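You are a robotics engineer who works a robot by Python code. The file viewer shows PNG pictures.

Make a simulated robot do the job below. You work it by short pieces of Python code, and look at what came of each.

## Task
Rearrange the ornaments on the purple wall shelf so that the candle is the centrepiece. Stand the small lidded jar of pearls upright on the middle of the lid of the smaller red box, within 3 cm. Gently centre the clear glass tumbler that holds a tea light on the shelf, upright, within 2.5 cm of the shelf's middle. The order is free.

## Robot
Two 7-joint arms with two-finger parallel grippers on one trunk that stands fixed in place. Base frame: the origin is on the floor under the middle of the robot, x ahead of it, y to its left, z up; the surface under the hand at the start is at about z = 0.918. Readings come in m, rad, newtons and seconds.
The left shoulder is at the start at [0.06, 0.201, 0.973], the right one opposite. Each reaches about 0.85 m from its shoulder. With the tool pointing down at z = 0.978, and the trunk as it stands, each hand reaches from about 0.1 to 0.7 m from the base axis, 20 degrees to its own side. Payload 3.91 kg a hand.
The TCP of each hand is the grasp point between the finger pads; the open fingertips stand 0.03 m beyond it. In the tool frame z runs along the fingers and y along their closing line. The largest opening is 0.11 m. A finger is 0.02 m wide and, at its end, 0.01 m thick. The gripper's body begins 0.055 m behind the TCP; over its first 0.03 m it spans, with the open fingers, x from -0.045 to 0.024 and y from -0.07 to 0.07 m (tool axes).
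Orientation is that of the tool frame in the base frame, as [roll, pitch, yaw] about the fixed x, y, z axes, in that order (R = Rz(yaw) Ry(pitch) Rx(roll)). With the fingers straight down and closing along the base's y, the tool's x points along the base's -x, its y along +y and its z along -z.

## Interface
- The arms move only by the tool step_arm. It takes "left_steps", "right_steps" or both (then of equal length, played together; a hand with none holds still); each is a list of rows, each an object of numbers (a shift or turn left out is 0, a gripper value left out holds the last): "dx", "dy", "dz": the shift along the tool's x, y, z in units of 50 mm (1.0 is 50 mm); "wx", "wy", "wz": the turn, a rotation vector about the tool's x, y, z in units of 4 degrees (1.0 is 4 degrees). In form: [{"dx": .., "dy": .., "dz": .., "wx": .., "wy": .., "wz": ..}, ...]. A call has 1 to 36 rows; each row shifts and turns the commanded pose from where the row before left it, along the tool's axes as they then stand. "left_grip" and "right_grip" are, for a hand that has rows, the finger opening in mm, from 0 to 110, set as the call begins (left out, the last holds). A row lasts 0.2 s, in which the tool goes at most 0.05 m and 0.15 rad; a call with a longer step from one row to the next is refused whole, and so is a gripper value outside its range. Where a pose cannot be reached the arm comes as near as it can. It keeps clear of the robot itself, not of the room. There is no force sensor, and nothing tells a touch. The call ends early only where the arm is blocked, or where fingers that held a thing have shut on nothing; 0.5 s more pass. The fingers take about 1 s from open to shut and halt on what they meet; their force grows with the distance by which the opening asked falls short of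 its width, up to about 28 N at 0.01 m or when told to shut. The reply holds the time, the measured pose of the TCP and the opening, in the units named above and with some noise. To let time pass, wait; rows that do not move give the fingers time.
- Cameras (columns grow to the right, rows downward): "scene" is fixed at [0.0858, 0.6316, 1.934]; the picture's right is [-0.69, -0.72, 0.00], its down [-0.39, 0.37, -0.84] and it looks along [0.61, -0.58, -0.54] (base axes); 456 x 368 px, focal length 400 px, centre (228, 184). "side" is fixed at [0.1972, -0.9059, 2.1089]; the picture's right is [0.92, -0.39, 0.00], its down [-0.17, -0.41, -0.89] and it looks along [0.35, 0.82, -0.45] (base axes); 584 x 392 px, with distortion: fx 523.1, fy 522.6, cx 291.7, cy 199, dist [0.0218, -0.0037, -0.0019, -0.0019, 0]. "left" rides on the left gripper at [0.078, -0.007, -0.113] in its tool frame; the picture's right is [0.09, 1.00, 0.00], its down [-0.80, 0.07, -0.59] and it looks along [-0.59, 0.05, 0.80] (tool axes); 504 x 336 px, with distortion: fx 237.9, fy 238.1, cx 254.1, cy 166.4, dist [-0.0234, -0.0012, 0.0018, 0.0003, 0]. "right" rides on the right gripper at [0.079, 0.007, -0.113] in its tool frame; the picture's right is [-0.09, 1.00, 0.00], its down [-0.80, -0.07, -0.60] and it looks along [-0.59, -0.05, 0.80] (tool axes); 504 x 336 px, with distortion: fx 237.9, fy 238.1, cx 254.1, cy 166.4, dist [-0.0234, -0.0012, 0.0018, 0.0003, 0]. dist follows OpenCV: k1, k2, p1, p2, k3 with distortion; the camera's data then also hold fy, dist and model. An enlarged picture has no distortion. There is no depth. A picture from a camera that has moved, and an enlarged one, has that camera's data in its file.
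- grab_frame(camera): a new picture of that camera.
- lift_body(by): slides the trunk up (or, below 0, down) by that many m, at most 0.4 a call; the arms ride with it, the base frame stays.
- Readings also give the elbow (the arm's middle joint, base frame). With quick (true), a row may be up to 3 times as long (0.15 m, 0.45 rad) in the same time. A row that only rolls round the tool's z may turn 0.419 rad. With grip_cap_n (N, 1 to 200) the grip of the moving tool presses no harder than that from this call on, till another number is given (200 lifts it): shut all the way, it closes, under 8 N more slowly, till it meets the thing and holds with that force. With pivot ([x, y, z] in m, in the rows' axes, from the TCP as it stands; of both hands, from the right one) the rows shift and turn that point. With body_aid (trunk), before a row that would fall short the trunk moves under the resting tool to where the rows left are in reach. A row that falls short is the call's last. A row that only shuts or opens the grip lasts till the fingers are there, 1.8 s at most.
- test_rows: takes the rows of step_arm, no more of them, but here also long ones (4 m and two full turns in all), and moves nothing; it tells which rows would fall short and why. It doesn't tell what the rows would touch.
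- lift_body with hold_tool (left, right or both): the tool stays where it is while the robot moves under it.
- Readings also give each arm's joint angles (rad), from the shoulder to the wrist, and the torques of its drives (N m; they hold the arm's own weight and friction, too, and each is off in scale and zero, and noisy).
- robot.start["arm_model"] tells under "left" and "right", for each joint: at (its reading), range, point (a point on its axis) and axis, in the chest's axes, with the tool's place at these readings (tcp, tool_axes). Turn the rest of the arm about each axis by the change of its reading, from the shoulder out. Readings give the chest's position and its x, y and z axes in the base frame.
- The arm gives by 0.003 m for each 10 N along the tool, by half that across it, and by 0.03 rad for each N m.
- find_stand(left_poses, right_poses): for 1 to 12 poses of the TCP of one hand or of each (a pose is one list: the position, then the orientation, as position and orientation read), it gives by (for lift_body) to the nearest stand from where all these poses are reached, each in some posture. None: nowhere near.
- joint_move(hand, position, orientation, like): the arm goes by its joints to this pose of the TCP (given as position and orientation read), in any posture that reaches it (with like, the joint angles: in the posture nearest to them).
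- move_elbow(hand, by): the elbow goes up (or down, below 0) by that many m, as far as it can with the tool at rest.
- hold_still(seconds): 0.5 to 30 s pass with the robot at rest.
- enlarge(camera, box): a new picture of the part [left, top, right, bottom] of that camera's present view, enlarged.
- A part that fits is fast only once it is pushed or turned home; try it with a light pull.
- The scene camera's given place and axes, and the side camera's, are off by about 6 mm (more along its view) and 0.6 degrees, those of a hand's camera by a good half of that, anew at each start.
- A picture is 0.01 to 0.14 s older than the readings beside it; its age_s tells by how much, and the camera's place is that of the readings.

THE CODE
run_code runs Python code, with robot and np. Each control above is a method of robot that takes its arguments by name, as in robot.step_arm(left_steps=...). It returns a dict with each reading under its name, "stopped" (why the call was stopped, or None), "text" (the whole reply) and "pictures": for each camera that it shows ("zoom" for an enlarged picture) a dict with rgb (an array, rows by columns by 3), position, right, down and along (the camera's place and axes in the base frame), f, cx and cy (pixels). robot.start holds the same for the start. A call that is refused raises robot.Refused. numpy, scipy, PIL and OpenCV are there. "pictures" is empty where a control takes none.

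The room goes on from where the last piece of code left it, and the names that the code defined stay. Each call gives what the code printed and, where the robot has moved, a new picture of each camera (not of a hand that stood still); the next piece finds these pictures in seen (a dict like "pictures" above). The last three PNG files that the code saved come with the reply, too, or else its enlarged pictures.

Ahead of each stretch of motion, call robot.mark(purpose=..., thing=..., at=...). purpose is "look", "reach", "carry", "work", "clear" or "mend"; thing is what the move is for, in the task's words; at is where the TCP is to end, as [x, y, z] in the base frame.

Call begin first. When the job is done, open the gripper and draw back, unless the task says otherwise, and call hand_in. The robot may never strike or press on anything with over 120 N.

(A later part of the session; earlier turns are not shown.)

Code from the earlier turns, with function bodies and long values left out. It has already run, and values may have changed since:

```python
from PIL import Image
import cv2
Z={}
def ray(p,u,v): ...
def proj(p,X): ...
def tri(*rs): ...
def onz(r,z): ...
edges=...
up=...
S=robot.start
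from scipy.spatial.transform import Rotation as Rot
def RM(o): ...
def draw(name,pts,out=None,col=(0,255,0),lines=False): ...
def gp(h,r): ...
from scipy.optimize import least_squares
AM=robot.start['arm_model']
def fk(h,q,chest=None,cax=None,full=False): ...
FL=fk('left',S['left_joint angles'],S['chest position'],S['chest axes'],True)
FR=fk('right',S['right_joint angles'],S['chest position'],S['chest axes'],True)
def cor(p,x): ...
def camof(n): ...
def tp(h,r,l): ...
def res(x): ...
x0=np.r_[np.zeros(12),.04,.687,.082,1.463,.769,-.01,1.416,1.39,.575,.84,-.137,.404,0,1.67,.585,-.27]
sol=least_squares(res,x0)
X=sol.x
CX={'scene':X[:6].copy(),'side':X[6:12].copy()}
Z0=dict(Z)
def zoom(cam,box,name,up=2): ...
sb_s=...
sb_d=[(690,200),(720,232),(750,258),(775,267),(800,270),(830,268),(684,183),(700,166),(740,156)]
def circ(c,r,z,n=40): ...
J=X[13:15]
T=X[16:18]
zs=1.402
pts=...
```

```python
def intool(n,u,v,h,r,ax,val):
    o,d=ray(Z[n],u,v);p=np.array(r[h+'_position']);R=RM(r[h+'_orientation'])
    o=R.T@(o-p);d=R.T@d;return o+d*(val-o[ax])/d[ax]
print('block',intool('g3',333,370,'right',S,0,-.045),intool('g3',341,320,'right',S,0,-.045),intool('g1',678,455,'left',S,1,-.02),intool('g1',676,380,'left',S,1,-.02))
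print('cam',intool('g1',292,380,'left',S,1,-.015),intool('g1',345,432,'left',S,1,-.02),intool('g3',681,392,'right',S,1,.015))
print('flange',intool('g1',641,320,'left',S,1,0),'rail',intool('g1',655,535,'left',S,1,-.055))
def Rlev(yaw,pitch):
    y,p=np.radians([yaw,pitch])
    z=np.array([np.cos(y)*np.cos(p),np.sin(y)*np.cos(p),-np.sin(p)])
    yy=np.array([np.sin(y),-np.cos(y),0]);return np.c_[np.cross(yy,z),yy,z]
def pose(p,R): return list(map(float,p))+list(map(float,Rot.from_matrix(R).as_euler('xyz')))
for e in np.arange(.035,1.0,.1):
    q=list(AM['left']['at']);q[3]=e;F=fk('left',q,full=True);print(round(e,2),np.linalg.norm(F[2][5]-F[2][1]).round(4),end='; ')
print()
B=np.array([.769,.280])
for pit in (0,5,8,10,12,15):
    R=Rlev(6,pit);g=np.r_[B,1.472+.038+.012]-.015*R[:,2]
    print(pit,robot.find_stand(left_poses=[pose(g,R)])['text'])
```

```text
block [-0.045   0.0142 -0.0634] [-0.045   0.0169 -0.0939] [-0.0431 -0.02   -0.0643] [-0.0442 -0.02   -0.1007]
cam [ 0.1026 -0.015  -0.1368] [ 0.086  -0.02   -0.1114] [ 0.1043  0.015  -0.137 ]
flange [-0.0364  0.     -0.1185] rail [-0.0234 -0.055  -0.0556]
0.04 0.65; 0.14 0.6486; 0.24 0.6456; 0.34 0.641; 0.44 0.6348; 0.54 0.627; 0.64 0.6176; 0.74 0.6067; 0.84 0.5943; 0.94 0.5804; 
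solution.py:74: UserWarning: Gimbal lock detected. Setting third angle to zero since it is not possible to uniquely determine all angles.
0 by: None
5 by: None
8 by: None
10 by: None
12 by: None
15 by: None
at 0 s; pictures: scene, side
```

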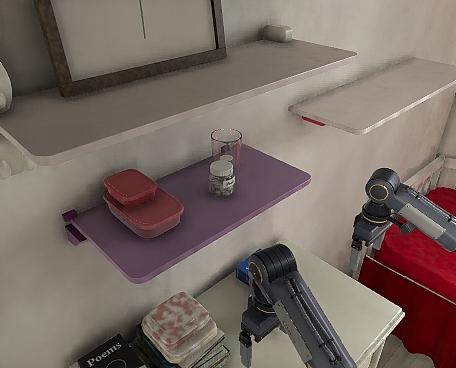

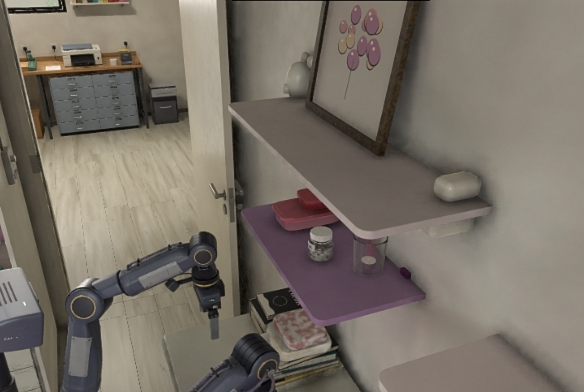

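```python
import warnings;warnings.filterwarnings('ignore')
CH=np.array([.0015,0,.9721+.173])
def ik(h,p,R,q0,ch=None,w=1e-3):
    ch=CH if ch is None else ch
    rg=np.array(AM[h]['range']);q0=np.clip(q0,rg[:,0]+.021,rg[:,1]-.021)
    def f(q):
        a,b=fk(h,q,ch);return np.r_[a-p,.2*Rot.from_matrix(b@R.T).as_rotvec(),w*(q-q0)]
    s=least_squares(f,q0,bounds=(rg[:,0]+.02,rg[:,1]-.02));return s.x,np.linalg.norm(s.fun[:6])
rng=np.random.default_rng(0)
R=Rlev(6,5);g=np.r_[B,1.472+.038+.012]-.015*R[:,2]
rg=np.array(AM['left']['range'])
for i in range(10):
    print(ik('left',g,R,rng.uniform(rg[:,0],rg[:,1])))
for pit in (1,8):
  for x in (.65,.70,.72,.73,.74,.75):
    R=Rlev(6,pit);R2=R@np.diag([-1,-1,1])
    print(pit,x,robot.find_stand(left_poses=[pose([x,.28,1.52],R)])['text'],robot.find_stand(left_poses=[pose([x,.28,1.52],R2)])['text'])
```

```text
(array([-0.3978,  1.0188, -2.1694,  0.4572,  1.8408,  0.7989,  2.7971]), np.float64(2.3700078210777827e-05))
(array([ 0.0594,  1.0227,  2.1892,  0.4571, -2.6092,  0.9609, -2.9768]), np.float64(3.730006594235872e-05))
(array([ 0.0773,  0.7859,  1.0718,  0.4569, -1.6   ,  0.7388, -2.8032]), np.float64(3.672932808533332e-05))
(array([-0.3886,  0.7597, -0.9161,  0.4578,  0.4512,  0.5419,  2.982 ]), np.float64(9.4731998405213e-05))
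(array([ 0.0953,  0.8143,  1.2242,  0.4573, -1.7363,  0.7724, -2.8073]), np.float64(6.582105850836632e-05))
(array([ 0.0703,  0.7772,  1.0217,  0.4572, -1.5555,  0.7279, -2.8027]), np.float64(5.234361398292596e-05))
(array([-0.0909,  0.6944,  0.2811,  0.4573, -0.8703,  0.5899, -2.8869]), np.float64(5.342418068768043e-05))
(array([-0.0491,  0.7045,  0.4419,  0.4575, -1.0254,  0.6149, -2.8545]), np.float64(7.206743336201992e-05))
(array([-0.4004,  1.0169, -2.1579,  0.4584, -1.3122, -0.7957, -0.3463]), np.float64(3.7245544941848434e-05))
(array([-0.1214,  0.69  ,  0.1681,  0.4575,  2.3834, -0.5741,  0.2273]), np.float64(4.1743889901918875e-05))
1 0.65 by: 0.1 by: 0.1
1 0.7 by: None by: None
1 0.72 by: None by: None
1 0.73 by: None by: None
1 0.74 by: None by: None
1 0.75 by: None by: None
8 0.65 by: 0.1 by: 0.1
8 0.7 by: None by: None
8 0.72 by: None by: None
8 0.73 by: None by: None
8 0.74 by: None by: None
8 0.75 by: None by: None
at 0 s; pictures: scene, side
```

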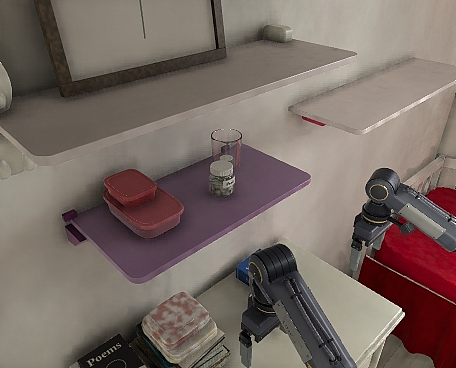

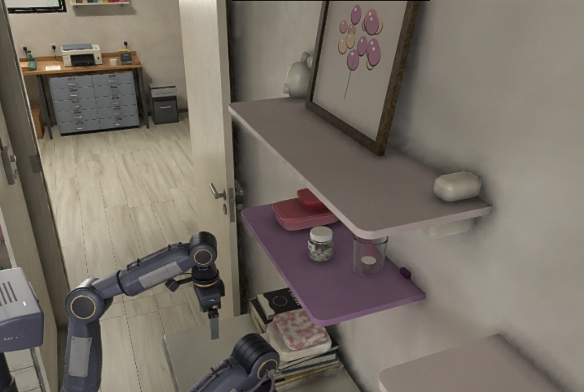

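```python
def rows_between(poses):
    rows=[]
    for (p0,R0),(p1,R1) in zip(poses[:-1],poses[1:]):
        d=R0.T@(np.array(p1)-p0)/.05;w=np.degrees(Rot.from_matrix(R0.T@R1).as_rotvec())/4
        rows.append(dict(zip(('dx','dy','dz','wx','wy','wz'),map(float,np.r_[d,w]))))
    return rows
q0=np.array(S['left_joint angles']);ch0=np.array(S['chest position'])
off=np.array([0,0,.173])
for pit in (3,5,8,10,12,15):
    R=Rlev(6,pit);g=np.r_[B,1.472+.038+.012]-.015*R[:,2]
    q,e=ik('left',g,R,[0.07,.78,1.0,.46,-1.55,.73,-2.8])
    F=fk('left',q,CH,full=True)
    ps=[(np.array(S['left_position']),RM(S['left_orientation']))]+[fk('left',q0+(q-q0)*s,ch0) for s in np.linspace(0,1,30)[1:-1]]+[(g-off,R)]
    t=robot.test_rows(left_steps=rows_between(ps))
    print(pit,np.linalg.norm(F[2][5]-F[2][1]).round(4),q,round(e,4),robot.find_stand(left_poses=[pose(g-off,R)])['text'],'|',t['text'])
print(t.keys())
```

```text
3 0.6281 [ 0.1024  0.759   0.9934  0.5222 -1.5711  0.6742 -2.7315] 0.0 by: 0.1 | every row is in reach
5 0.6332 [ 0.0678  0.7752  1.0083  0.4563 -1.5431  0.7253 -2.8036] 0.0 by: 0.1 | every row is in reach
8 0.6415 [-0.0028  0.8069  1.0278  0.3261 -1.5138  0.8045 -2.9193] 0.0 by: 0.1 | every row is in reach
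10 0.6454 [-0.0484  0.8322  1.0906  0.239  -1.5595  0.8569 -2.982 ] 0.0015 by: 0.1 | left hand would fall short: row 29 (row 29: joint 7 at its end (1 is at the shoulder); short by 0.004 m and 0.017 rad; another posture of the arm reaches the last pose; with body_aid the robot looks for a place from which the rows are in reach)
12 0.6459 [-0.0596  0.8323  1.0936  0.2271 -1.5676  0.8847 -2.982 ] 0.006 by: 0.1 | left hand would fall short: row 29 (row 29: joint 7 at its end (1 is at the shoulder); short by 0.01 m and 0.052 rad; the last pose is in reach with the trunk moved by 0.1 m; with body_aid the robot looks for a place from which the rows are in reach)
15 0.6464 [-0.0746  0.8311  1.089   0.2121 -1.5693  0.9229 -2.982 ] 0.0129 by: 0.1 | left hand would fall short: row 29 (row 29: joint 7 at its end (1 is at the shoulder); short by 0.017 m and 0.087 rad; the last pose is in reach with the trunk moved by 0.1 m; with body_aid the robot looks for a place from which the rows are in reach)
dict_keys(['stopped', 'text', 'left hand would fall short', 'pictures'])
at 0 s; pictures: scene, side
```

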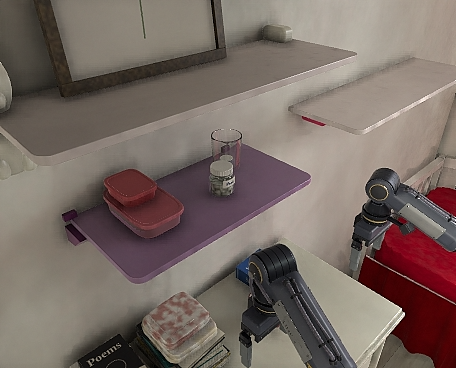

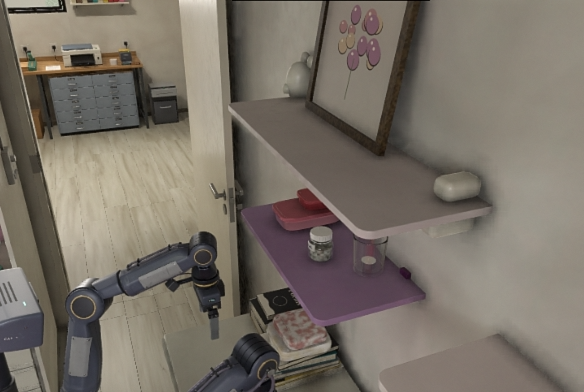

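```python
PIT=7;M=np.array([.7073,.130]);zl=1.4715
def G(xy,z,yaw,back=0.,offs=.015,pit=PIT):
    R=Rlev(yaw,pit);return np.r_[xy,z]-(offs+back)*R[:,2],R
HJ=.0405;HT=.056
K=[G(J,zs+HJ+.008,-10,.075),G(J,zs+HJ,-10),G(J+[.01,.06],zl+HJ+.014,-5),G(B,zl+HJ+.014,6),G(B,zl+HJ,6),G(B,zl+HJ,6,.07),
   G(T,zs+HT+.005,-16,.085,.008),G(T,zs+HT,-16,0,.008),G(T,zs+HT+.02,-16,0,.008),G(M,zs+HT+.02,-6,0,.008),G(M,zs+HT,-6,0,.008),G(M,zs+HT,-6,.15,.008)]
for k in K:
    out=[]
    for j3 in (0,.3,.6,.9,1.2):
        def f(x):
            q=np.r_[x[:2],j3,x[2:]];a,b=fk('left',q,CH);return np.r_[a-k[0],.2*Rot.from_matrix(b@k[1].T).as_rotvec()]
        s=least_squares(f,[0,.6,.9,-1.3,.6,-2.6]);out.append(np.r_[s.x[:2],j3,s.x[2:]].round(2).tolist())
    print(k[0],*out,sep='\n    ')
```

```text
[0.599  0.0993 1.4615]
    [-0.49, 0.22, 0.0, 1.46, -1.35, 0.37, -2.09]
    [-0.25, 0.23, 0.3, 1.46, -1.44, 0.43, -2.06]
    [-0.01, 0.25, 0.6, 1.46, -1.52, 0.49, -2.05]
    [0.2, 0.31, 0.9, 1.46, -1.61, 0.58, -2.04]
    [0.37, 0.41, 1.2, 1.46, -1.73, 0.71, -2.07]
[0.6723 0.0864 1.4443]
    [-0.42, 0.43, 0.0, 1.24, -1.3, 0.31, -2.15]
    [-0.23, 0.45, 0.3, 1.24, -1.46, 0.4, -2.1]
    [-0.05, 0.49, 0.6, 1.24, -1.6, 0.5, -2.1]
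    [0.11, 0.56, 0.9, 1.24, -1.74, 0.61, -2.12]
    [0.23, 0.68, 1.2, 1.24, -1.89, 0.76, -2.17]
[0.6821 0.1451 1.5278]
    [-0.4, 0.46, 0.0, 0.9, -0.79, 0.51, -2.71]
    [-0.24, 0.47, 0.3, 0.9, -1.03, 0.57, -2.62]
    [-0.09, 0.51, 0.6, 0.9, -1.25, 0.64, -2.56]
    [0.04, 0.57, 0.9, 0.9, -1.46, 0.74, -2.52]
    [0.13, 0.66, 1.2, 0.9, -1.68, 0.85, -2.52]
[0.7542 0.2784 1.5278]
    [-0.18, 0.74, 0.0, 0.33, -0.53, 0.66, -3.03]
    [-0.12, 0.74, 0.3, 0.33, -0.83, 0.69, -2.98]
    [-0.06, 0.76, 0.6, 0.33, -1.12, 0.72, -2.94]
    [-0.02, 0.79, 0.9, 0.33, -1.4, 0.77, -2.92]
    [0.02, 0.83, 1.2, 0.33, -1.68, 0.82, -2.91]
[0.7542 0.2784 1.5138]
    [-0.17, 0.69, 0.0, 0.47, -0.58, 0.58, -2.96]
    [-0.08, 0.69, 0.3, 0.47, -0.88, 0.62, -2.89]
    [-0.01, 0.72, 0.6, 0.47, -1.16, 0.67, -2.84]
    [0.06, 0.76, 0.9, 0.47, -1.43, 0.73, -2.81]
    [0.1, 0.81, 1.2, 0.47, -1.7, 0.8, -2.81]
[0.6851 0.2712 1.5224]
    [-0.21, 0.4, 0.0, 0.9, -0.82, 0.5, -2.71]
    [-0.05, 0.41, 0.3, 0.9, -1.04, 0.55, -2.62]
    [0.11, 0.44, 0.6, 0.9, -1.24, 0.62, -2.56]
    [0.24, 0.5, 0.9, 0.9, -1.44, 0.71, -2.53]
    [0.34, 0.59, 1.2, 0.9, -1.66, 0.82, -2.53]
[0.6799 0.0165 1.4743]
    [-0.52, 0.55, 0.0, 1.02, -0.94, 0.36, -2.51]
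    [-0.36, 0.56, 0.3, 1.02, -1.2, 0.44, -2.4]
    [-0.21, 0.6, 0.6, 1.02, -1.42, 0.54, -2.35]
    [-0.08, 0.68, 0.9, 1.02, -1.62, 0.65, -2.34]
    [0.01, 0.78, 1.2, 1.02, -1.82, 0.78, -2.37]
[ 0.761  -0.0067  1.459 ]
    [-0.47, 0.88, 0.0, 0.53, -0.6, 0.45, -2.88]
    [-0.39, 0.89, 0.3, 0.53, -0.94, 0.5, -2.77]
    [-0.31, 0.92, 0.6, 0.53, -1.25, 0.56, -2.71]
    [-0.25, 0.96, 0.9, 0.53, -1.53, 0.63, -2.68]
    [-0.21, 1.03, 1.2, 0.53, -1.8, 0.71, -2.69]
[ 0.761  -0.0067  1.479 ]
    [-0.48, 0.93, 0.0, 0.38, -0.52, 0.54, -2.98]
    [-0.42, 0.93, 0.3, 0.38, -0.84, 0.57, -2.9]
    [-0.37, 0.95, 0.6, 0.38, -1.15, 0.62, -2.85]
    [-0.32, 0.99, 0.9, 0.38, -1.45, 0.67, -2.82]
    [-0.29, 1.03, 1.2, 0.38, -1.73, 0.73, -2.82]
[0.6994 0.1308 1.479 ]
    [-0.37, 0.49, 0.0, 1.02, -0.96, 0.38, -2.52]
    [-0.2, 0.5, 0.3, 1.02, -1.2, 0.46, -2.42]
    [-0.04, 0.54, 0.6, 1.02, -1.4, 0.55, -2.37]
    [0.09, 0.6, 0.9, 1.02, -1.6, 0.65, -2.35]
    [0.19, 0.71, 1.2, 1.02, -1.8, 0.78, -2.38]
[0.6994 0.1308 1.459 ]
    [-0.36, 0.48, 0.0, 1.1, -1.09, 0.33, -2.38]
    [-0.18, 0.49, 0.3, 1.1, -1.31, 0.42, -2.29]
    [-0.01, 0.53, 0.6, 1.1, -1.49, 0.51, -2.26]
    [0.13, 0.6, 0.9, 1.1, -1.67, 0.63, -2.26]
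    [0.23, 0.71, 1.2, 1.1, -1.85, 0.76, -2.3]
[0.5513 0.1464 1.4773]
    [-0.49, 0.05, 0.0, 1.57, -1.31, 0.44, -2.14]
    [-0.2, 0.05, 0.3, 1.57, -1.33, 0.46, -2.13]
    [0.08, 0.06, 0.6, 1.57, -1.36, 0.48, -2.12]
    [0.35, 0.07, 0.9, 1.57, -1.39, 0.5, -2.11]
    [0.6, 0.12, 1.2, 1.57, -1.45, 0.55, -2.1]
at 0 s; pictures: none, as the robot has not moved
```

```python
robot.mark(purpose='reach',thing='small lidded jar of pearls',at=[0.42,0.2017,1.3866])
r=robot.lift_body(by=0.173)
print(r['text'])
```

```text
t: 2.7
left_position: [0.4199, 0.2012, 1.3863]
left_orientation: [-3.141, -0.002, -3.141]
left_grip_width: 0.1102
left_joint angles: [-0.513, 0.279, -0.164, 0.988, -0.309, 1.986, 0.243]
left_joint torques: [-4.49, -9.02, 2.45, -5.83, -0.19, 0.1, 0.05]
left_elbow: [0.1424, 0.2718, 1.4656]
right_position: [0.4208, -0.202, 1.3865]
right_orientation: [3.141, -0.003, 3.142]
right_grip_width: 0.1098
right_joint angles: [-0.473, 0.278, -0.105, 0.986, -0.325, 1.99, 0.255]
right_joint torques: [-4.18, -6.86, 1.88, -6.82, 0.05, 0.12, 0.03]
right_elbow: [0.1406, -0.2738, 1.4651]
trunk travel left (down, up): [-0.59, 0.0]
chest position: [0.0021, 0.0001, 1.1447]
chest axes: [[1.0, 0.0, -0.0017], [0.0, 1.0, 0.0], [0.0017, 0.0, 1.0]]
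at 3 s; pictures: scene, right, left, side
```

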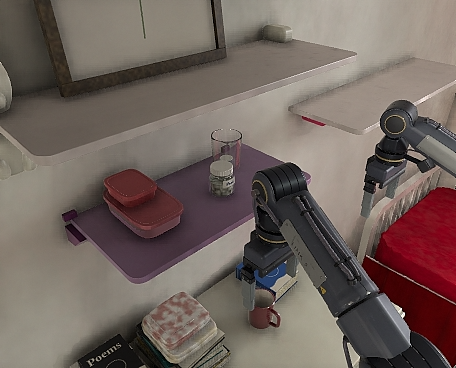

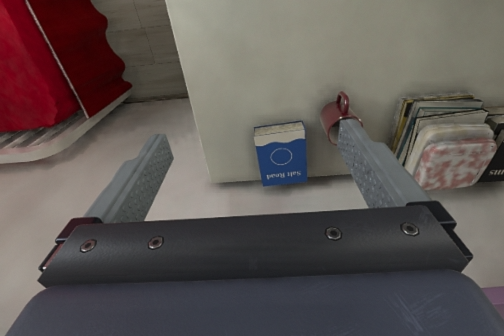

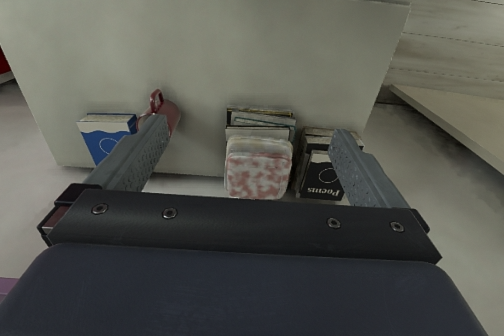

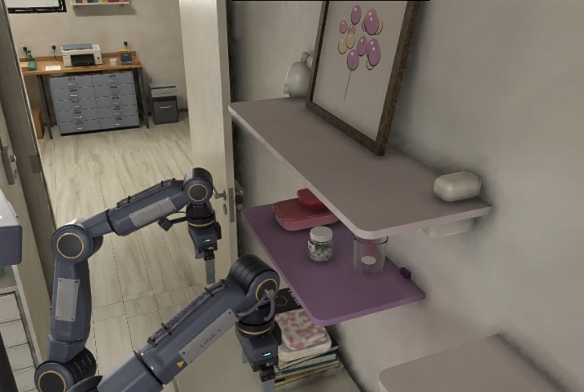

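```python
CH=np.array(r['chest position']);R1=r
def boxpts(x,y,z,st=.008):
    g=[np.linspace(a,b,max(2,int((b-a)/st)+1)) for a,b in (x,y,z)]
    return np.stack(np.meshgrid(*g),-1).reshape(-1,3)
def hand(w):
    return np.r_[boxpts((-.01,.01),(w/2,w/2+.012),(-.055,.03)),boxpts((-.01,.01),(-w/2-.012,-w/2),(-.055,.03)),
      boxpts((-.024,.024),(-.07,.07),(-.11,-.055)),boxpts((-.045,-.024),(-.02,.02),(-.105,-.063)),boxpts((.04,.106),(-.025,.012),(-.15,-.10)),boxpts((-.04,.04),(-.04,.04),(-.245,-.11),.016)]
def dbox(P,lo,hi):
    d=np.maximum(np.array(lo)-P,P-np.array(hi));return (np.linalg.norm(np.maximum(d,0),axis=1)+np.minimum(d.max(1),0)).min()
def dcyl(P,c,rr,z0,z1):
    d=np.c_[np.linalg.norm(P[:,:2]-c,axis=1)-rr,np.maximum(z0-P[:,2],P[:,2]-z1)];return (np.linalg.norm(np.maximum(d,0),axis=1)+np.minimum(d.max(1),0)).min()
OB={'shelf':lambda P:dbox(P,[.574,-.143,1.386],[.85,.402,zs]),'upper':lambda P:dbox(P,[.577,-.29,1.673],[.85,.55,1.69]),
'big':lambda P:dbox(P,[.645,.218,zs],[.83,.345,1.445]),'small':lambda P:dbox(P,[.713,.234,1.44],[.823,.326,1.475]),
'jar':lambda P:dcyl(P,J,.031,zs,1.475),'tumb':lambda P:dcyl(P,T,.04,zs,1.497),'wall':lambda P:.841-P[:,0].max()}
def clear(ps,w,extra=None):
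    H=hand(w)
    if extra is not None: H=np.r_[H,extra]
    D=np.array([[f(p+H@R.T) for f in OB.values()] for p,R in ps])
    return {k:(round(float(D[:,i].min()),4),int(D[:,i].argmin())) for i,k in enumerate(OB)}
def cur(r,h='left'): return np.array(r[h+'_position']),RM(r[h+'_orientation'])
def ease(n,a=.2,b=.25):
    t=(np.arange(n)+.5)/n;v=np.minimum(1,np.minimum(t/a,(1-t)/b));return np.r_[0,np.cumsum(v)/v.sum()]
def mx(rows):
    A=np.array([list(x.values()) for x in rows]);return len(rows),np.linalg.norm(A[:,:3],axis=1).max()*.05,np.radians(np.linalg.norm(A[:,3:],axis=1).max()*4)
q0=np.array(r['left_joint angles'])
K[0]=G(J,zs+HJ+.012,-10,.07)
qa,e=ik('left',*K[0],[-0.13,.24,.45,1.46,-1.48,.46,-2.05])
ss=ease(30,.12,.2)
def qpath(s):
    q=q0+(qa-q0)*s
    q[3]=q0[3]+(qa[3]-q0[3])*s**2.2
    q[1]-=.05*np.sin(np.pi*s)
    return q
ps=[cur(r)]+[fk('left',qpath(s),CH) for s in ss[1:-1]]+[K[0]]
print(np.array([p for p,_ in ps]));print(clear(ps,.11));rows=rows_between(ps);print(mx(rows))
print(robot.test_rows(left_steps=rows)['text'])
print(robot.test_rows(left_steps=rows_between(ps[::2]+K[1:]))['text'])
```

```text
[[0.4199 0.2012 1.3863]
 [0.4201 0.2022 1.3872]
 [0.4254 0.2043 1.3882]
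 [0.4341 0.2081 1.3903]
 [0.4461 0.2133 1.3939]
 [0.4582 0.2187 1.3984]
 [0.47   0.224  1.4037]
 [0.4814 0.2289 1.4096]
 [0.4924 0.2335 1.416 ]
 [0.5031 0.2374 1.4229]
 [0.5133 0.2407 1.43  ]
 [0.5231 0.2431 1.4372]
 [0.5325 0.2446 1.4445]
 [0.5414 0.2449 1.4517]
 [0.55   0.244  1.4587]
 [0.5582 0.2418 1.4652]
 [0.566  0.2382 1.4712]
 [0.5733 0.2331 1.4766]
 [0.5801 0.2264 1.4811]
 [0.5864 0.2181 1.4846]
 [0.5921 0.2082 1.4871]
 [0.5971 0.1967 1.4883]
 [0.6012 0.1837 1.4883]
 [0.6044 0.1691 1.4867]
 [0.6064 0.1532 1.4837]
 [0.6071 0.1375 1.4795]
 [0.6068 0.1239 1.4751]
 [0.6059 0.113  1.471 ]
 [0.6049 0.1049 1.4677]
 [0.6041 0.1001 1.4656]
 [0.6039 0.0984 1.4649]]
{'shelf': (0.0067, 18), 'upper': (0.0862, 24), 'big': (0.0163, 24), 'small': (0.0809, 25), 'jar': (0.0216, 25), 'tumb': (0.1089, 27), 'wall': (0.1937, 22)}
(30, np.float64(0.016342052046152286), np.float64(0.15613325442677425))
every row is in reach
every row is in reach
at 3 s; pictures: scene, side
```

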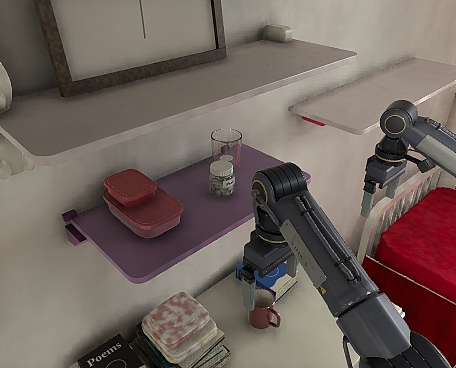

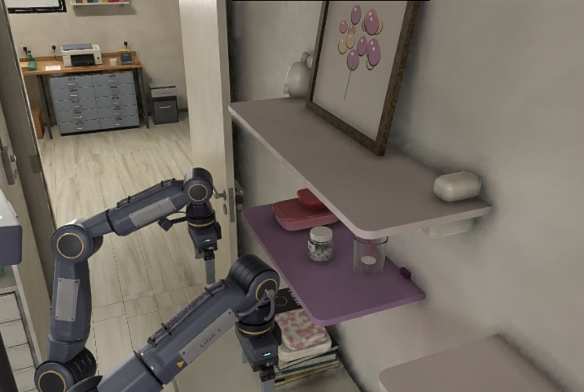

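```python
from scipy.special import comb
def bez(P,s):
    P=np.array(P,float);n=len(P)-1;return sum(comb(n,i)*s**i*(1-s)**(n-i)*P[i] for i in range(n+1))
N=34
sp=ease(N,.15,.2);sr=np.r_[ease(30,.1,.25),np.ones(N-30)]
p0,R0=cur(r)
def Rsw(s): return Rlev(-10*s,90+(PIT-90)*s)@Rot.from_rotvec([0,0,-np.pi*(1-s)]).as_matrix()
ps=[(p0,R0)]+[(bez([p0,[.485,.185,1.43],[.535,.115,1.485],K[0][0]],a),Rsw(b)) for a,b in zip(sp[1:],sr[1:])]
q=q0.copy()
for i,k in enumerate(ps):
    q,e=ik('left',*k,q)
    if i%2==0: print(k[0],q.round(2),round(e,4))
print(clear(ps,.11));rows=rows_between(ps);print(mx(rows))
print(robot.test_rows(left_steps=rows)['text'])
print(robot.test_rows(left_steps=rows_between(ps[::2]+K[1:]))['text'])
```

```text
[0.4199 0.2012 1.3863] [-0.51  0.28 -0.16  0.98 -0.31  1.99  0.24] 0.0
[0.4226 0.2005 1.3881] [-0.51  0.27 -0.15  1.   -0.32  1.95  0.16] 0.0
[0.4307 0.198  1.3937] [-0.51  0.23 -0.11  1.03 -0.36  1.86 -0.06] 0.0
[0.4433 0.193  1.4028] [-0.51  0.21 -0.08  1.05 -0.41  1.76 -0.31] 0.0
[0.4564 0.1865 1.4124] [-0.52  0.19 -0.04  1.08 -0.45  1.65 -0.55] 0.0
[0.4692 0.1789 1.4219] [-0.52  0.17 -0.01  1.11 -0.49  1.54 -0.79] 0.0
[0.4819 0.1706 1.431 ] [-0.52  0.15  0.01  1.15 -0.53  1.42 -1.02] 0.0
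[0.4944 0.1618 1.4396] [-0.51  0.13  0.03  1.19 -0.57  1.29 -1.25] 0.0
[0.5069 0.1526 1.4474] [-0.51  0.12  0.05  1.25 -0.62  1.15 -1.47] 0.0
[0.5194 0.1434 1.4543] [-0.5   0.11  0.06  1.3  -0.68  1.01 -1.68] 0.0
[0.532  0.1343 1.4602] [-0.49  0.1   0.07  1.36 -0.75  0.86 -1.87] 0.0
[0.5449 0.1257 1.4647] [-0.48  0.1   0.07  1.41 -0.85  0.71 -2.03] 0.0
[0.5579 0.1176 1.4677] [-0.48  0.12  0.06  1.46 -0.99  0.56 -2.14] 0.0
[0.5713 0.1104 1.4691] [-0.48  0.14  0.04  1.48 -1.14  0.46 -2.16] 0.0
[0.5848 0.1045 1.4686] [-0.49  0.18  0.02  1.47 -1.27  0.4  -2.14] 0.0
[0.5953 0.1008 1.467 ] [-0.49  0.21  0.01  1.45 -1.32  0.38 -2.12] 0.0
[0.6017 0.099  1.4655] [-0.48  0.23  0.01  1.44 -1.32  0.37 -2.12] 0.0
[0.6039 0.0984 1.4649] [-0.48  0.23  0.    1.43 -1.32  0.37 -2.12] 0.0
{'shelf': (0.015, 22), 'upper': (0.1055, 34), 'big': (0.0573, 28), 'small': (0.1005, 34), 'jar': (0.0456, 34), 'tumb': (0.1103, 34), 'wall': (0.195, 34)}
(34, np.float64(0.008834237540936032), np.float64(0.1460561594769533))
every row is in reach
every row is in reach
at 3 s; pictures: scene, side
```

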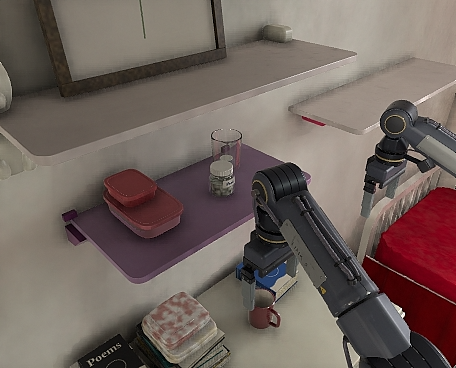

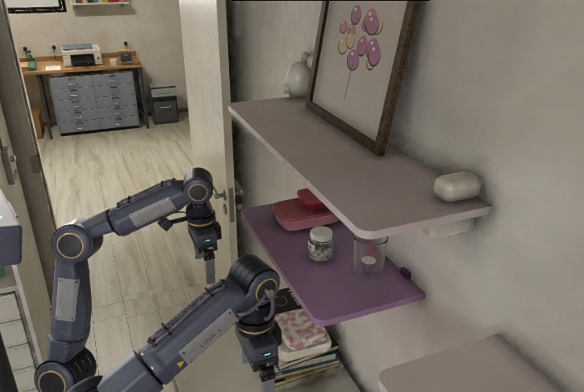

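```python
ps=[(p0,R0)]+[(bez([p0,[.475,.185,1.445],[.52,.115,1.495],K[0][0]],a),Rsw(b)) for a,b in zip(sp[1:],sr[1:])]
c=clear(ps,.096);print(c);rows=rows_between(ps)
t=robot.test_rows(left_steps=rows)['text'];print(t)
assert min(v[0] for v in c.values())>.025 and 'every row' in t
robot.mark(purpose='reach',thing='small lidded jar of pearls',at=K[1][0].tolist())
r=robot.step_arm(left_steps=rows,left_grip=96);print(r['text']);R2=r
print(K[0][0],np.degrees(Rot.from_matrix(cur(r)[1]@K[0][1].T).as_rotvec()))
```

```text
{'shelf': (0.0285, 22), 'upper': (0.1055, 34), 'big': (0.0651, 30), 'small': (0.1065, 34), 'jar': (0.0408, 34), 'tumb': (0.1109, 34), 'wall': (0.1962, 34)}
every row is in reach
t: 10.4
left_position: [0.6039, 0.099, 1.4659]
left_orientation: [3.116, -1.45, -0.154]
left_grip_width: 0.0959
left_joint angles: [-0.464, 0.223, 0.03, 1.436, -1.325, 0.372, -2.121]
left_joint torques: [-4.48, -11.36, 3.23, -7.04, -0.48, -0.42, 0.05]
left_elbow: [0.1294, 0.2824, 1.4658]
right_position: [0.42, -0.2015, 1.387]
right_orientation: [3.141, -0.003, 3.142]
right_grip_width: 0.1098
right_joint angles: [-0.475, 0.278, -0.105, 0.984, -0.326, 1.993, 0.255]
right_joint torques: [-4.01, -7.17, 1.74, -6.64, 0.05, -0.03, 0.03]
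right_elbow: [0.1406, -0.2738, 1.4651]
left joints allow a turn about the tool's z of: [0.873, -6.283]
trunk travel left (down, up): [-0.59, 0.0]
chest position: [0.002, -0.0, 1.1447]
chest axes: [[1.0, 0.0, -0.0015], [0.0, 1.0, 0.0001], [0.0015, -0.0001, 1.0]]
[0.6039 0.0984 1.4649] [-0.1882 -0.0488 -0.2791]
at 10 s; pictures: scene, left, side
```

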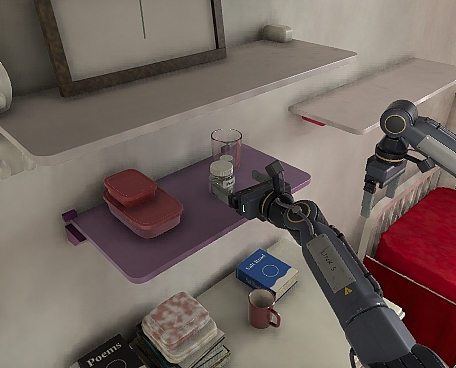

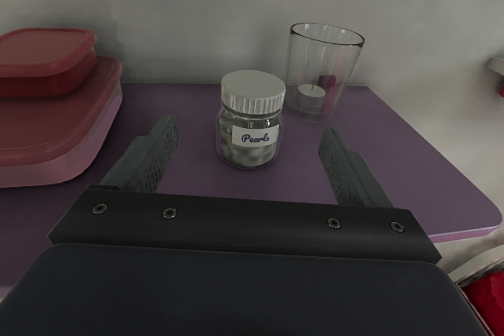

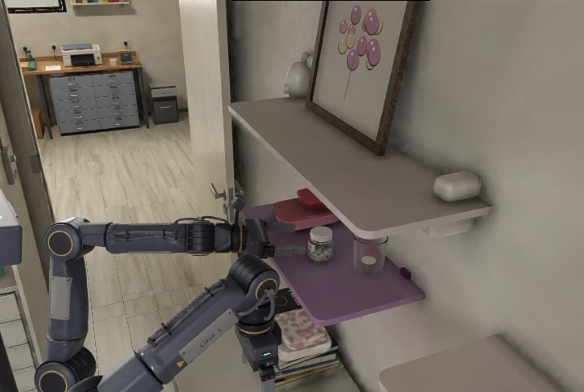

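```python
zoom('scene',[195,150,285,223],'s6');zoom('side',[240,210,345,280],'d6');zoom('left',[130,0,400,180],'l1')
def tips(r,h='left'):
    w=r[h+'_grip_width']/2
    return np.array([tp(h,r,[x,s*(w+t),.03]) for x in(-.01,.01) for s in(-1,1) for t in (0,.01)]+[tp(h,r,[x,s*.055,-.055]) for x in(-.024,.024) for s in(-1,1)]+[tp(h,r,[-.045,s*.016,-.063]) for s in(-1,1)])
def jarpts(J,z0): return np.r_[circ(J,.027,z0+.0723),circ(J,.031,z0+.004),[[*J,z0+.0723]]]
def tumpts(T,z0): return np.r_[circ(T,.04,z0+.094),circ(T,.0355,z0),[[*T,z0+.0266]]]
pts=np.r_[tips(r),jarpts(J,zs),tumpts(T,zs)]
for n in('s6','d6','l1'): draw(n,pts)
```

```text
at 10 s; pictures: s6_o.png, d6_o.png, l1_o.png
```

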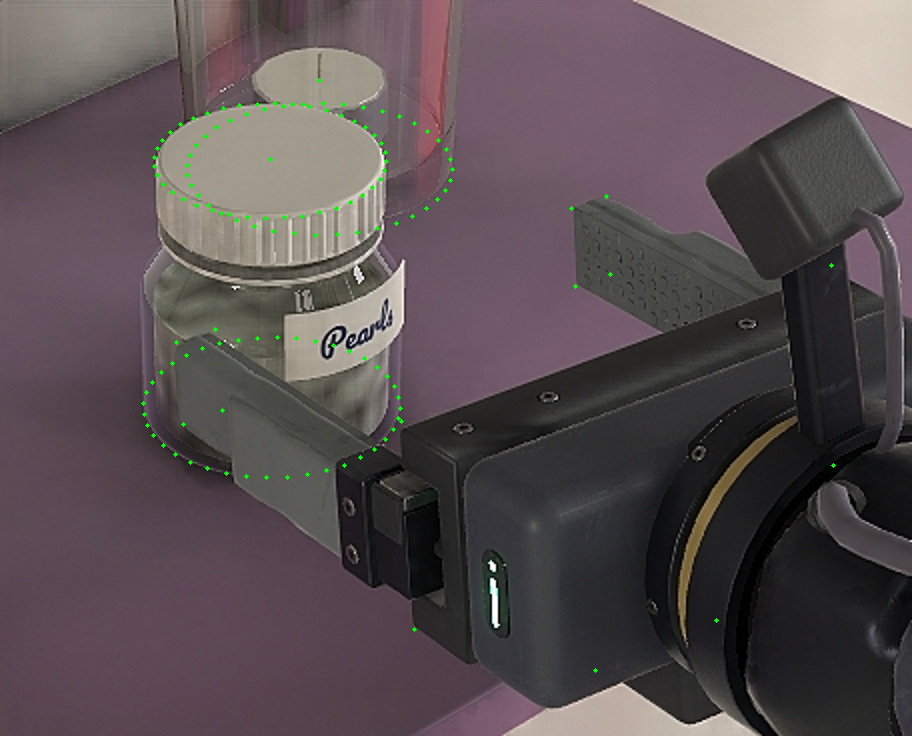

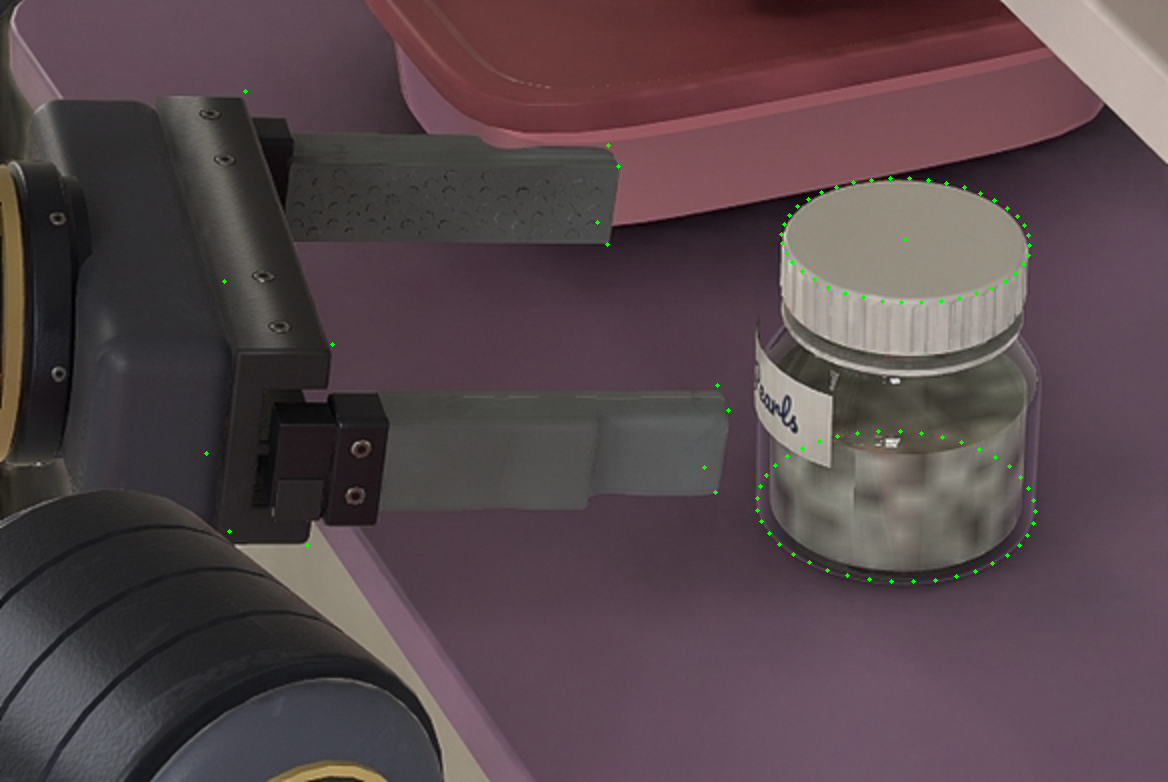

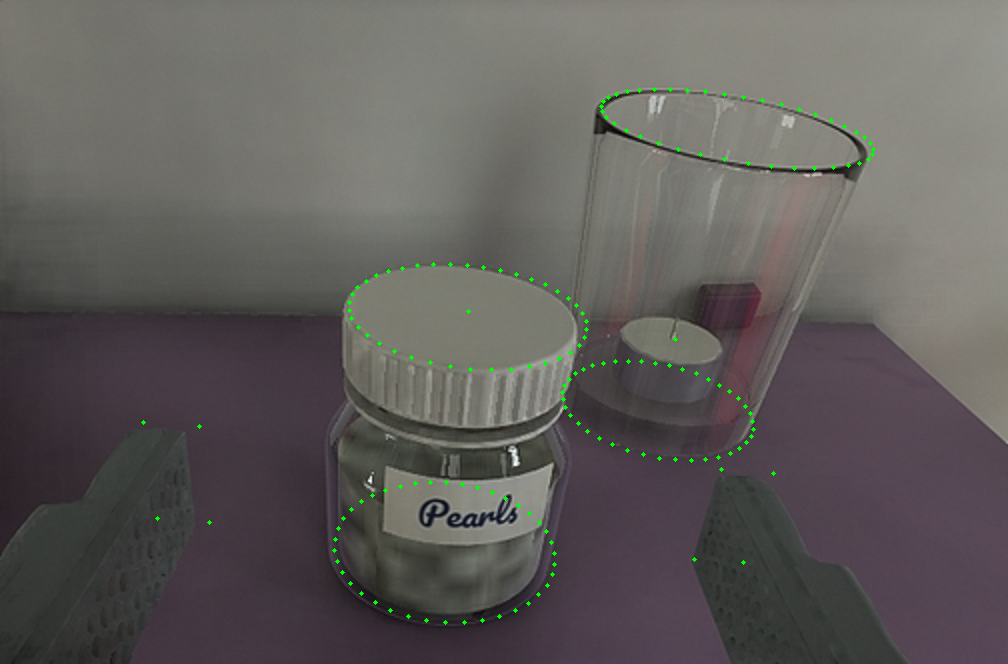

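```python
from scipy.spatial.transform import Slerp
def sl(Ra,Rb,s): return Ra@Rot.from_rotvec(s*Rot.from_matrix(Ra.T@Rb).as_rotvec()).as_matrix()
def est(r,k):
    p,R=cur(r);return (p+k[0])/2,sl(R,k[1],.5)
def curve(a,b,ctrl,n,ea=.25,eb=.35):
    return [(bez([a[0]]+list(ctrl)+[b[0]],s),sl(a[1],b[1],s)) for s in ease(n,ea,eb)]
a=est(r,K[0]);ps=curve(a,K[1],[],9)
print(clear(ps,.096));rows=rows_between(ps);print(mx(rows))
r=robot.step_arm(left_steps=rows);print(r['stopped'],cur(r)[0],K[1][0],r['left_joint torques'])
assert r['stopped'] is None and np.linalg.norm(cur(r)[0]-K[1][0])<.003
r=robot.step_arm(left_steps=[{'dx':0}],left_grip=0,grip_cap_n=18);print(r['text']);R3=r
zoom('scene',[185,140,285,221],'s7');zoom('side',[255,205,360,275],'d7');zoom('left',[120,20,390,200],'l2')
pts=np.r_[tips(r),jarpts(J,zs)]
for n in('s7','d7','l2'): draw(n,pts)
```

```text
{'shelf': (0.0053, 9), 'upper': (0.1022, 3), 'big': (0.0552, 9), 'small': (0.0924, 6), 'jar': (0.017, 6), 'tumb': (0.0422, 9), 'wall': (0.1278, 9)}
(9, np.float64(0.01149595153201359), np.float64(0.0004698455856951308))
None [0.6712 0.0865 1.4461] [0.6723 0.0864 1.4443] [-5.28, -15.05, 3.26, -7.27, -0.41, -0.54, 0.09]
t: 14.4
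left_position: [0.6711, 0.0861, 1.4462]
left_orientation: [-3.087, -1.449, -0.229]
left_grip_width: 0.0607
left_joint angles: [-0.415, 0.421, 0.021, 1.244, -1.318, 0.321, -2.149]
left_joint torques: [-5.74, -13.32, 2.73, -6.52, -0.47, -0.42, 0.05]
left_elbow: [0.1848, 0.2537, 1.4561]
right_position: [0.42, -0.2017, 1.387]
right_orientation: [3.141, -0.003, 3.142]
right_grip_width: 0.1098
right_joint angles: [-0.475, 0.278, -0.105, 0.984, -0.326, 1.993, 0.255]
right_joint torques: [-3.69, -7.11, 1.61, -6.41, 0.04, -0.01, 0.04]
right_elbow: [0.1406, -0.2738, 1.4651]
left joints allow a turn about the tool's z of: [0.873, -6.283]
trunk travel left (down, up): [-0.59, 0.0]
chest position: [0.0022, -0.0001, 1.1447]
chest axes: [[1.0, 0.0, -0.0018], [0.0, 1.0, 0.0002], [0.0018, -0.0002, 1.0]]
at 14 s; pictures: scene, left, side, s7_o.png, d7_o.png, l2_o.png
```

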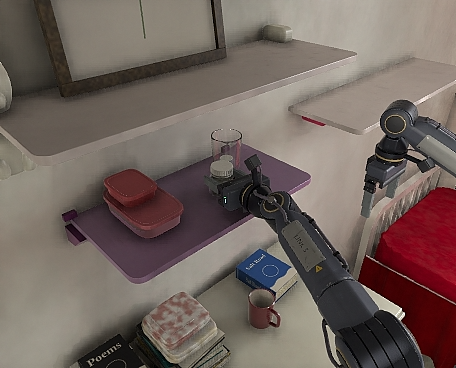

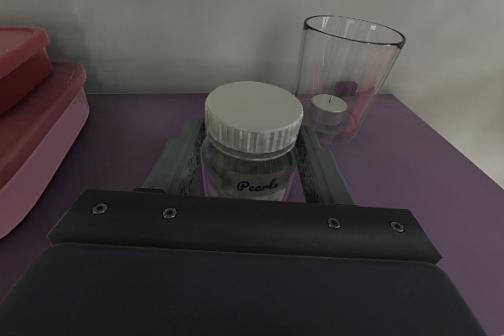

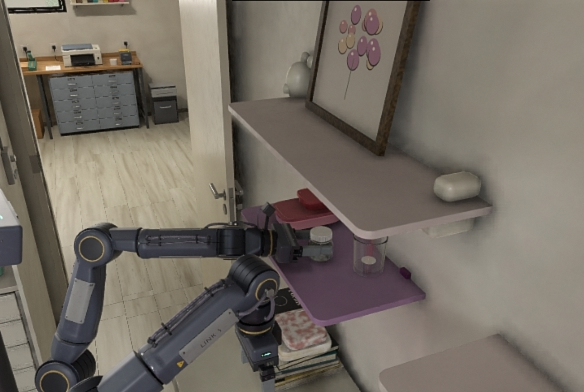

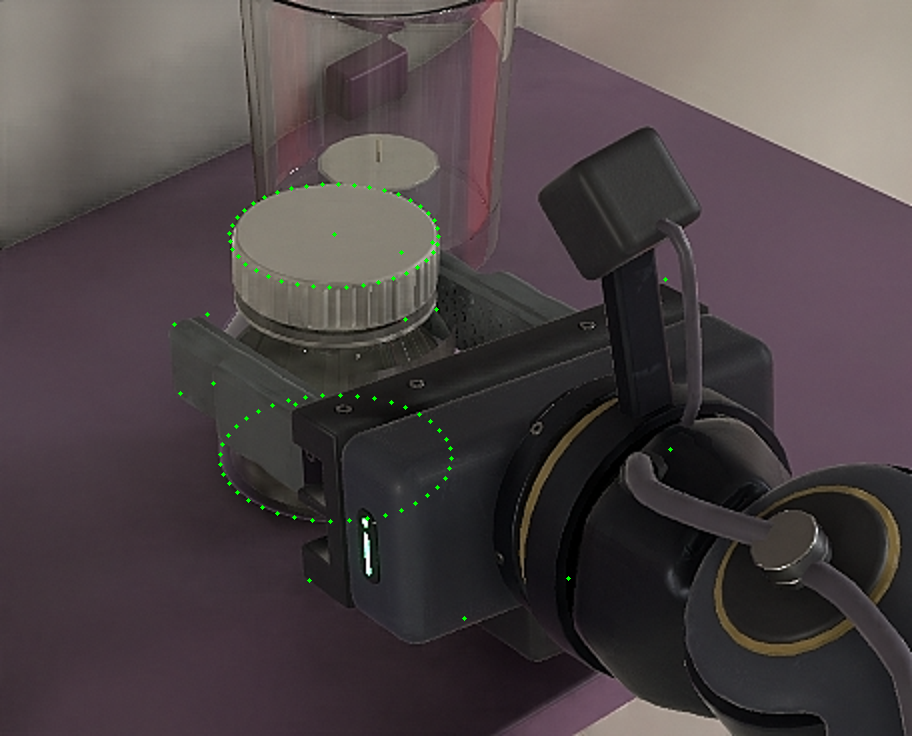

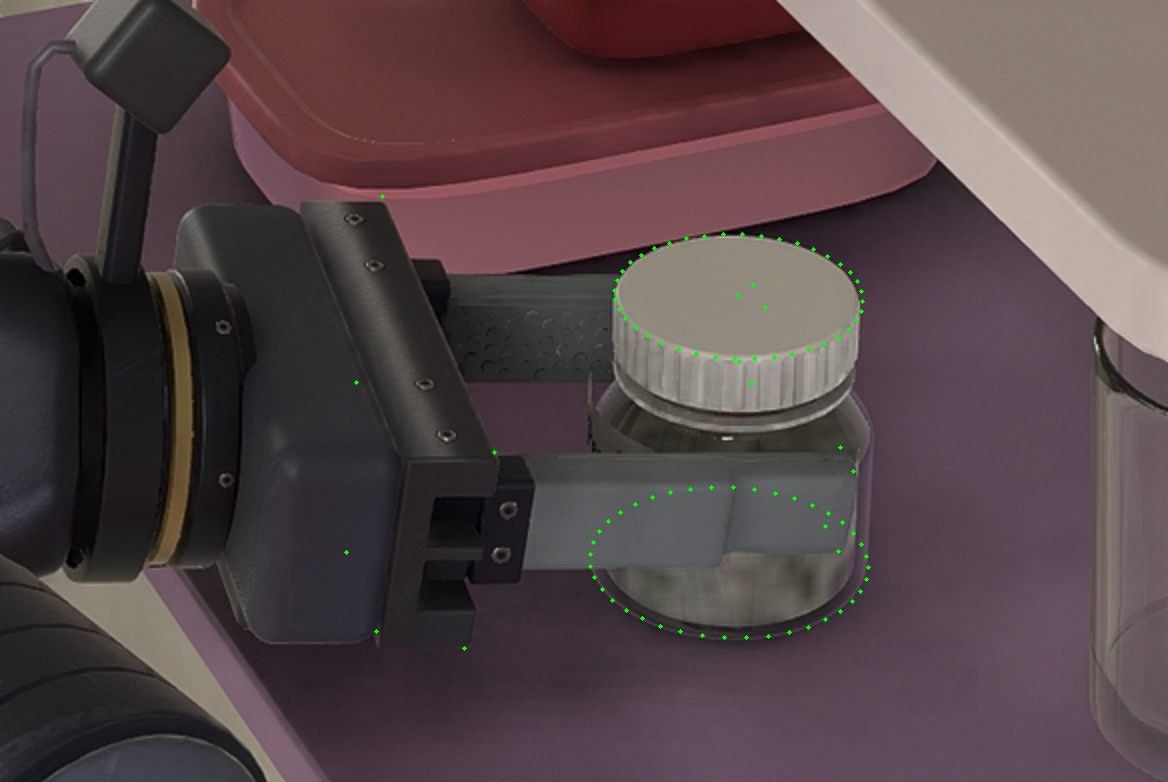

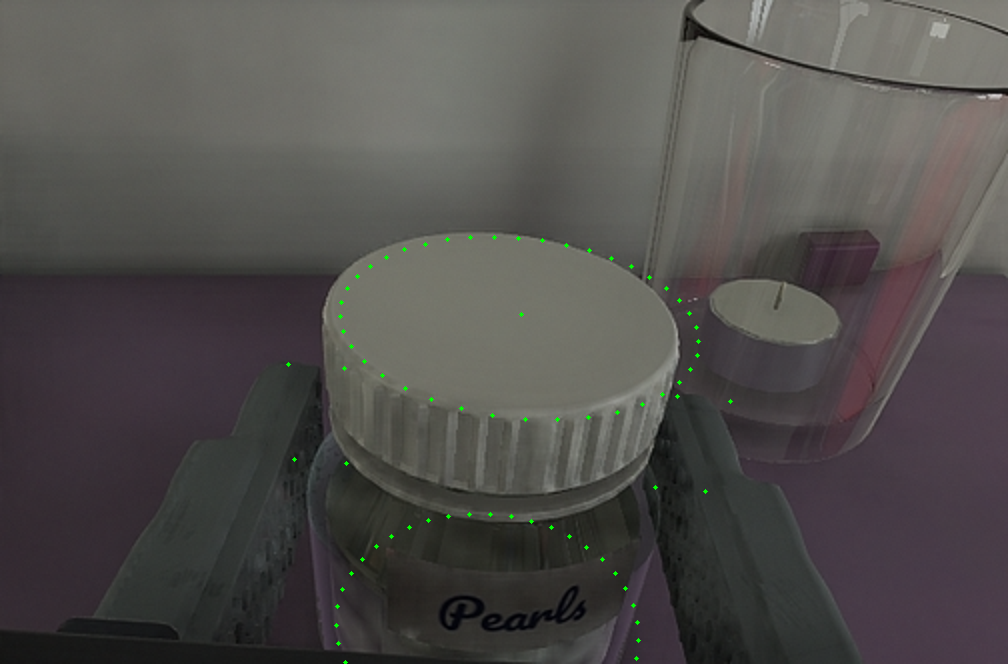

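```python
pg,Rg=cur(r);Rg=sl(Rg,K[1][1],.5)
jb=Rg.T@(np.r_[J,zs]-pg);print(jb)
jcloud=(np.r_[circ(J,.031,zs),circ(J,.031,zs+.02),circ(J,.031,zs+.043),circ(J,.027,zs+.072)]-pg)@Rg
def at_obj(xyz,yaw,ob,pit=PIT):
    R=Rlev(yaw,pit);return np.array(xyz)-R@ob,R
A=est(r,K[1]);Bq=at_obj([*B,zl+.012],6,jb);print(Bq[0])
ps=curve(A,Bq,[A[0]+[0,0,.07],np.array([.675,.13,1.55]),np.array([.715,.265,1.545])],24,.2,.3)
print(np.array([p+R@jb for p,R in ps]))
print(clear(ps,.061,jcloud));rows=rows_between(ps);print(mx(rows))
q=np.array(r['left_joint angles'])
for k in ps:
    q,e=ik('left',*k,q)
    if k[0][1]>.22: print(q.round(2),round(e,4))
print(robot.test_rows(left_steps=rows)['text'])
```

```text
[-0.0419 -0.0003  0.0213]
[0.7531 0.278  1.5277]
[[0.6875 0.0839 1.4011]
 [0.6875 0.084  1.4027]
 [0.6876 0.0842 1.4074]
 [0.6876 0.0849 1.4151]
 [0.6879 0.0867 1.4252]
 [0.6884 0.0905 1.4371]
 [0.6894 0.0964 1.4485]
 [0.6909 0.1043 1.4587]
 [0.6929 0.114  1.4675]
 [0.6956 0.1255 1.475 ]
 [0.699  0.1386 1.4812]
 [0.703  0.1531 1.4863]
 [0.7078 0.1686 1.4901]
 [0.7132 0.185  1.4928]
 [0.7193 0.2016 1.4944]
 [0.7259 0.2181 1.4949]
 [0.7331 0.234  1.4945]
 [0.7408 0.2486 1.4932]
 [0.7481 0.2603 1.4914]
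 [0.7544 0.2685 1.4894]
 [0.7596 0.2739 1.4875]
 [0.7637 0.2772 1.4858]
 [0.7667 0.279  1.4845]
 [0.7684 0.2798 1.4838]
 [0.769  0.28   1.4835]]
{'shelf': (-0.0009, 0), 'upper': (0.0108, 15), 'big': (0.0384, 24), 'small': (0.0084, 24), 'jar': (-0.0163, 7), 'tumb': (0.0479, 2), 'wall': (0.041, 24)}
(24, np.float64(0.017611812123952044), np.float64(0.015516919045889763))
[-0.15  0.57  0.28  0.64 -0.89  0.63 -2.82] 0.0
[-0.13  0.6   0.3   0.58 -0.88  0.64 -2.86] 0.0
[-0.11  0.63  0.31  0.52 -0.87  0.65 -2.89] 0.0
[-0.11  0.66  0.31  0.47 -0.86  0.66 -2.92] 0.0
[-0.1   0.68  0.32  0.43 -0.86  0.67 -2.93] 0.0
[-0.11  0.7   0.32  0.4  -0.85  0.67 -2.95] 0.0
[-0.11  0.72  0.32  0.37 -0.85  0.68 -2.95] 0.0
[-0.11  0.73  0.32  0.36 -0.85  0.68 -2.96] 0.0
[-0.11  0.73  0.32  0.35 -0.85  0.68 -2.96] 0.0
every row is in reach
at 14 s; pictures: scene, side
```

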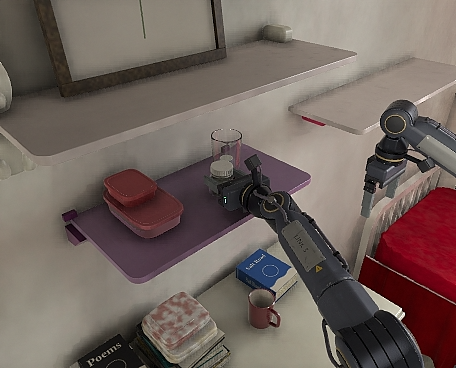

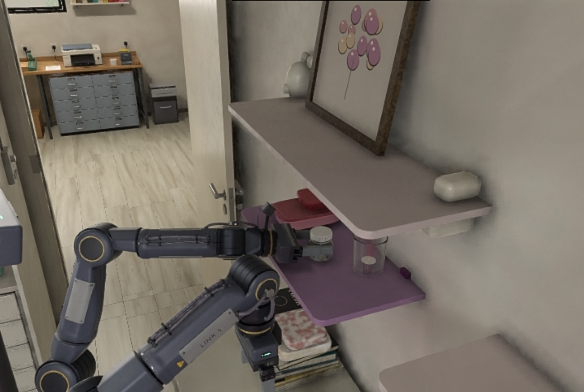

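```python
ps=curve(A,Bq,[A[0]+[0,0,.07],np.array([.675,.13,1.545]),np.array([.715,.265,1.537])],24,.2,.3)
print(clear(ps,.061,jcloud));rows=rows_between(ps)
assert 'every row' in robot.test_rows(left_steps=rows)['text']
robot.mark(purpose='carry',thing='small lidded jar of pearls',at=(Bq[0]-[0,0,.012]).tolist())
r=robot.step_arm(left_steps=rows);print(r['text']);R4=r
p,R=cur(r);jn=p+R@jb;print(jn,np.degrees(Rot.from_matrix(R@Bq[1].T).as_rotvec()))
zoom('scene',[85,135,175,208],'s8');zoom('side',[255,150,360,220],'d8');zoom('left',[120,20,390,200],'l3')
pts=np.r_[tips(r),jarpts(jn[:2],jn[2])]
for n in('s8','d8','l3'): draw(n,pts)
```

```text
{'shelf': (-0.0009, 0), 'upper': (0.0152, 16), 'big': (0.0384, 24), 'small': (0.0084, 24), 'jar': (-0.0178, 7), 'tumb': (0.0479, 2), 'wall': (0.041, 24)}
t: 19.4
left_position: [0.7525, 0.2788, 1.5287]
left_orientation: [-3.123, -1.451, 0.089]
left_grip_width: 0.0607
left_joint angles: [-0.108, 0.707, 0.293, 0.393, -0.85, 0.665, -2.937]
left_joint torques: [-7.29, -21.76, 2.52, -6.2, -0.32, -1.17, 0.02]
left_elbow: [0.2778, 0.2663, 1.3965]
right_position: [0.4201, -0.2013, 1.387]
right_orientation: [3.141, -0.003, 3.142]
right_grip_width: 0.1098
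right_joint angles: [-0.476, 0.276, -0.105, 0.986, -0.326, 1.993, 0.257]
right_joint torques: [-3.9, -7.31, 1.61, -6.3, 0.05, 0.03, 0.03]
right_elbow: [0.1406, -0.2738, 1.4651]
left joints allow a turn about the tool's z of: [0.0, -6.109]
trunk travel left (down, up): [-0.59, 0.0]
chest position: [0.0032, 0.0004, 1.146]
chest axes: [[1.0, 0.0, -0.0022], [0.0, 1.0, -0.0001], [0.0022, 0.0001, 1.0]]
[0.7685 0.281  1.4845] [ 0.1411 -0.1231  0.1568]
at 19 s; pictures: scene, left, side, s8_o.png, d8_o.png, l3_o.png
```

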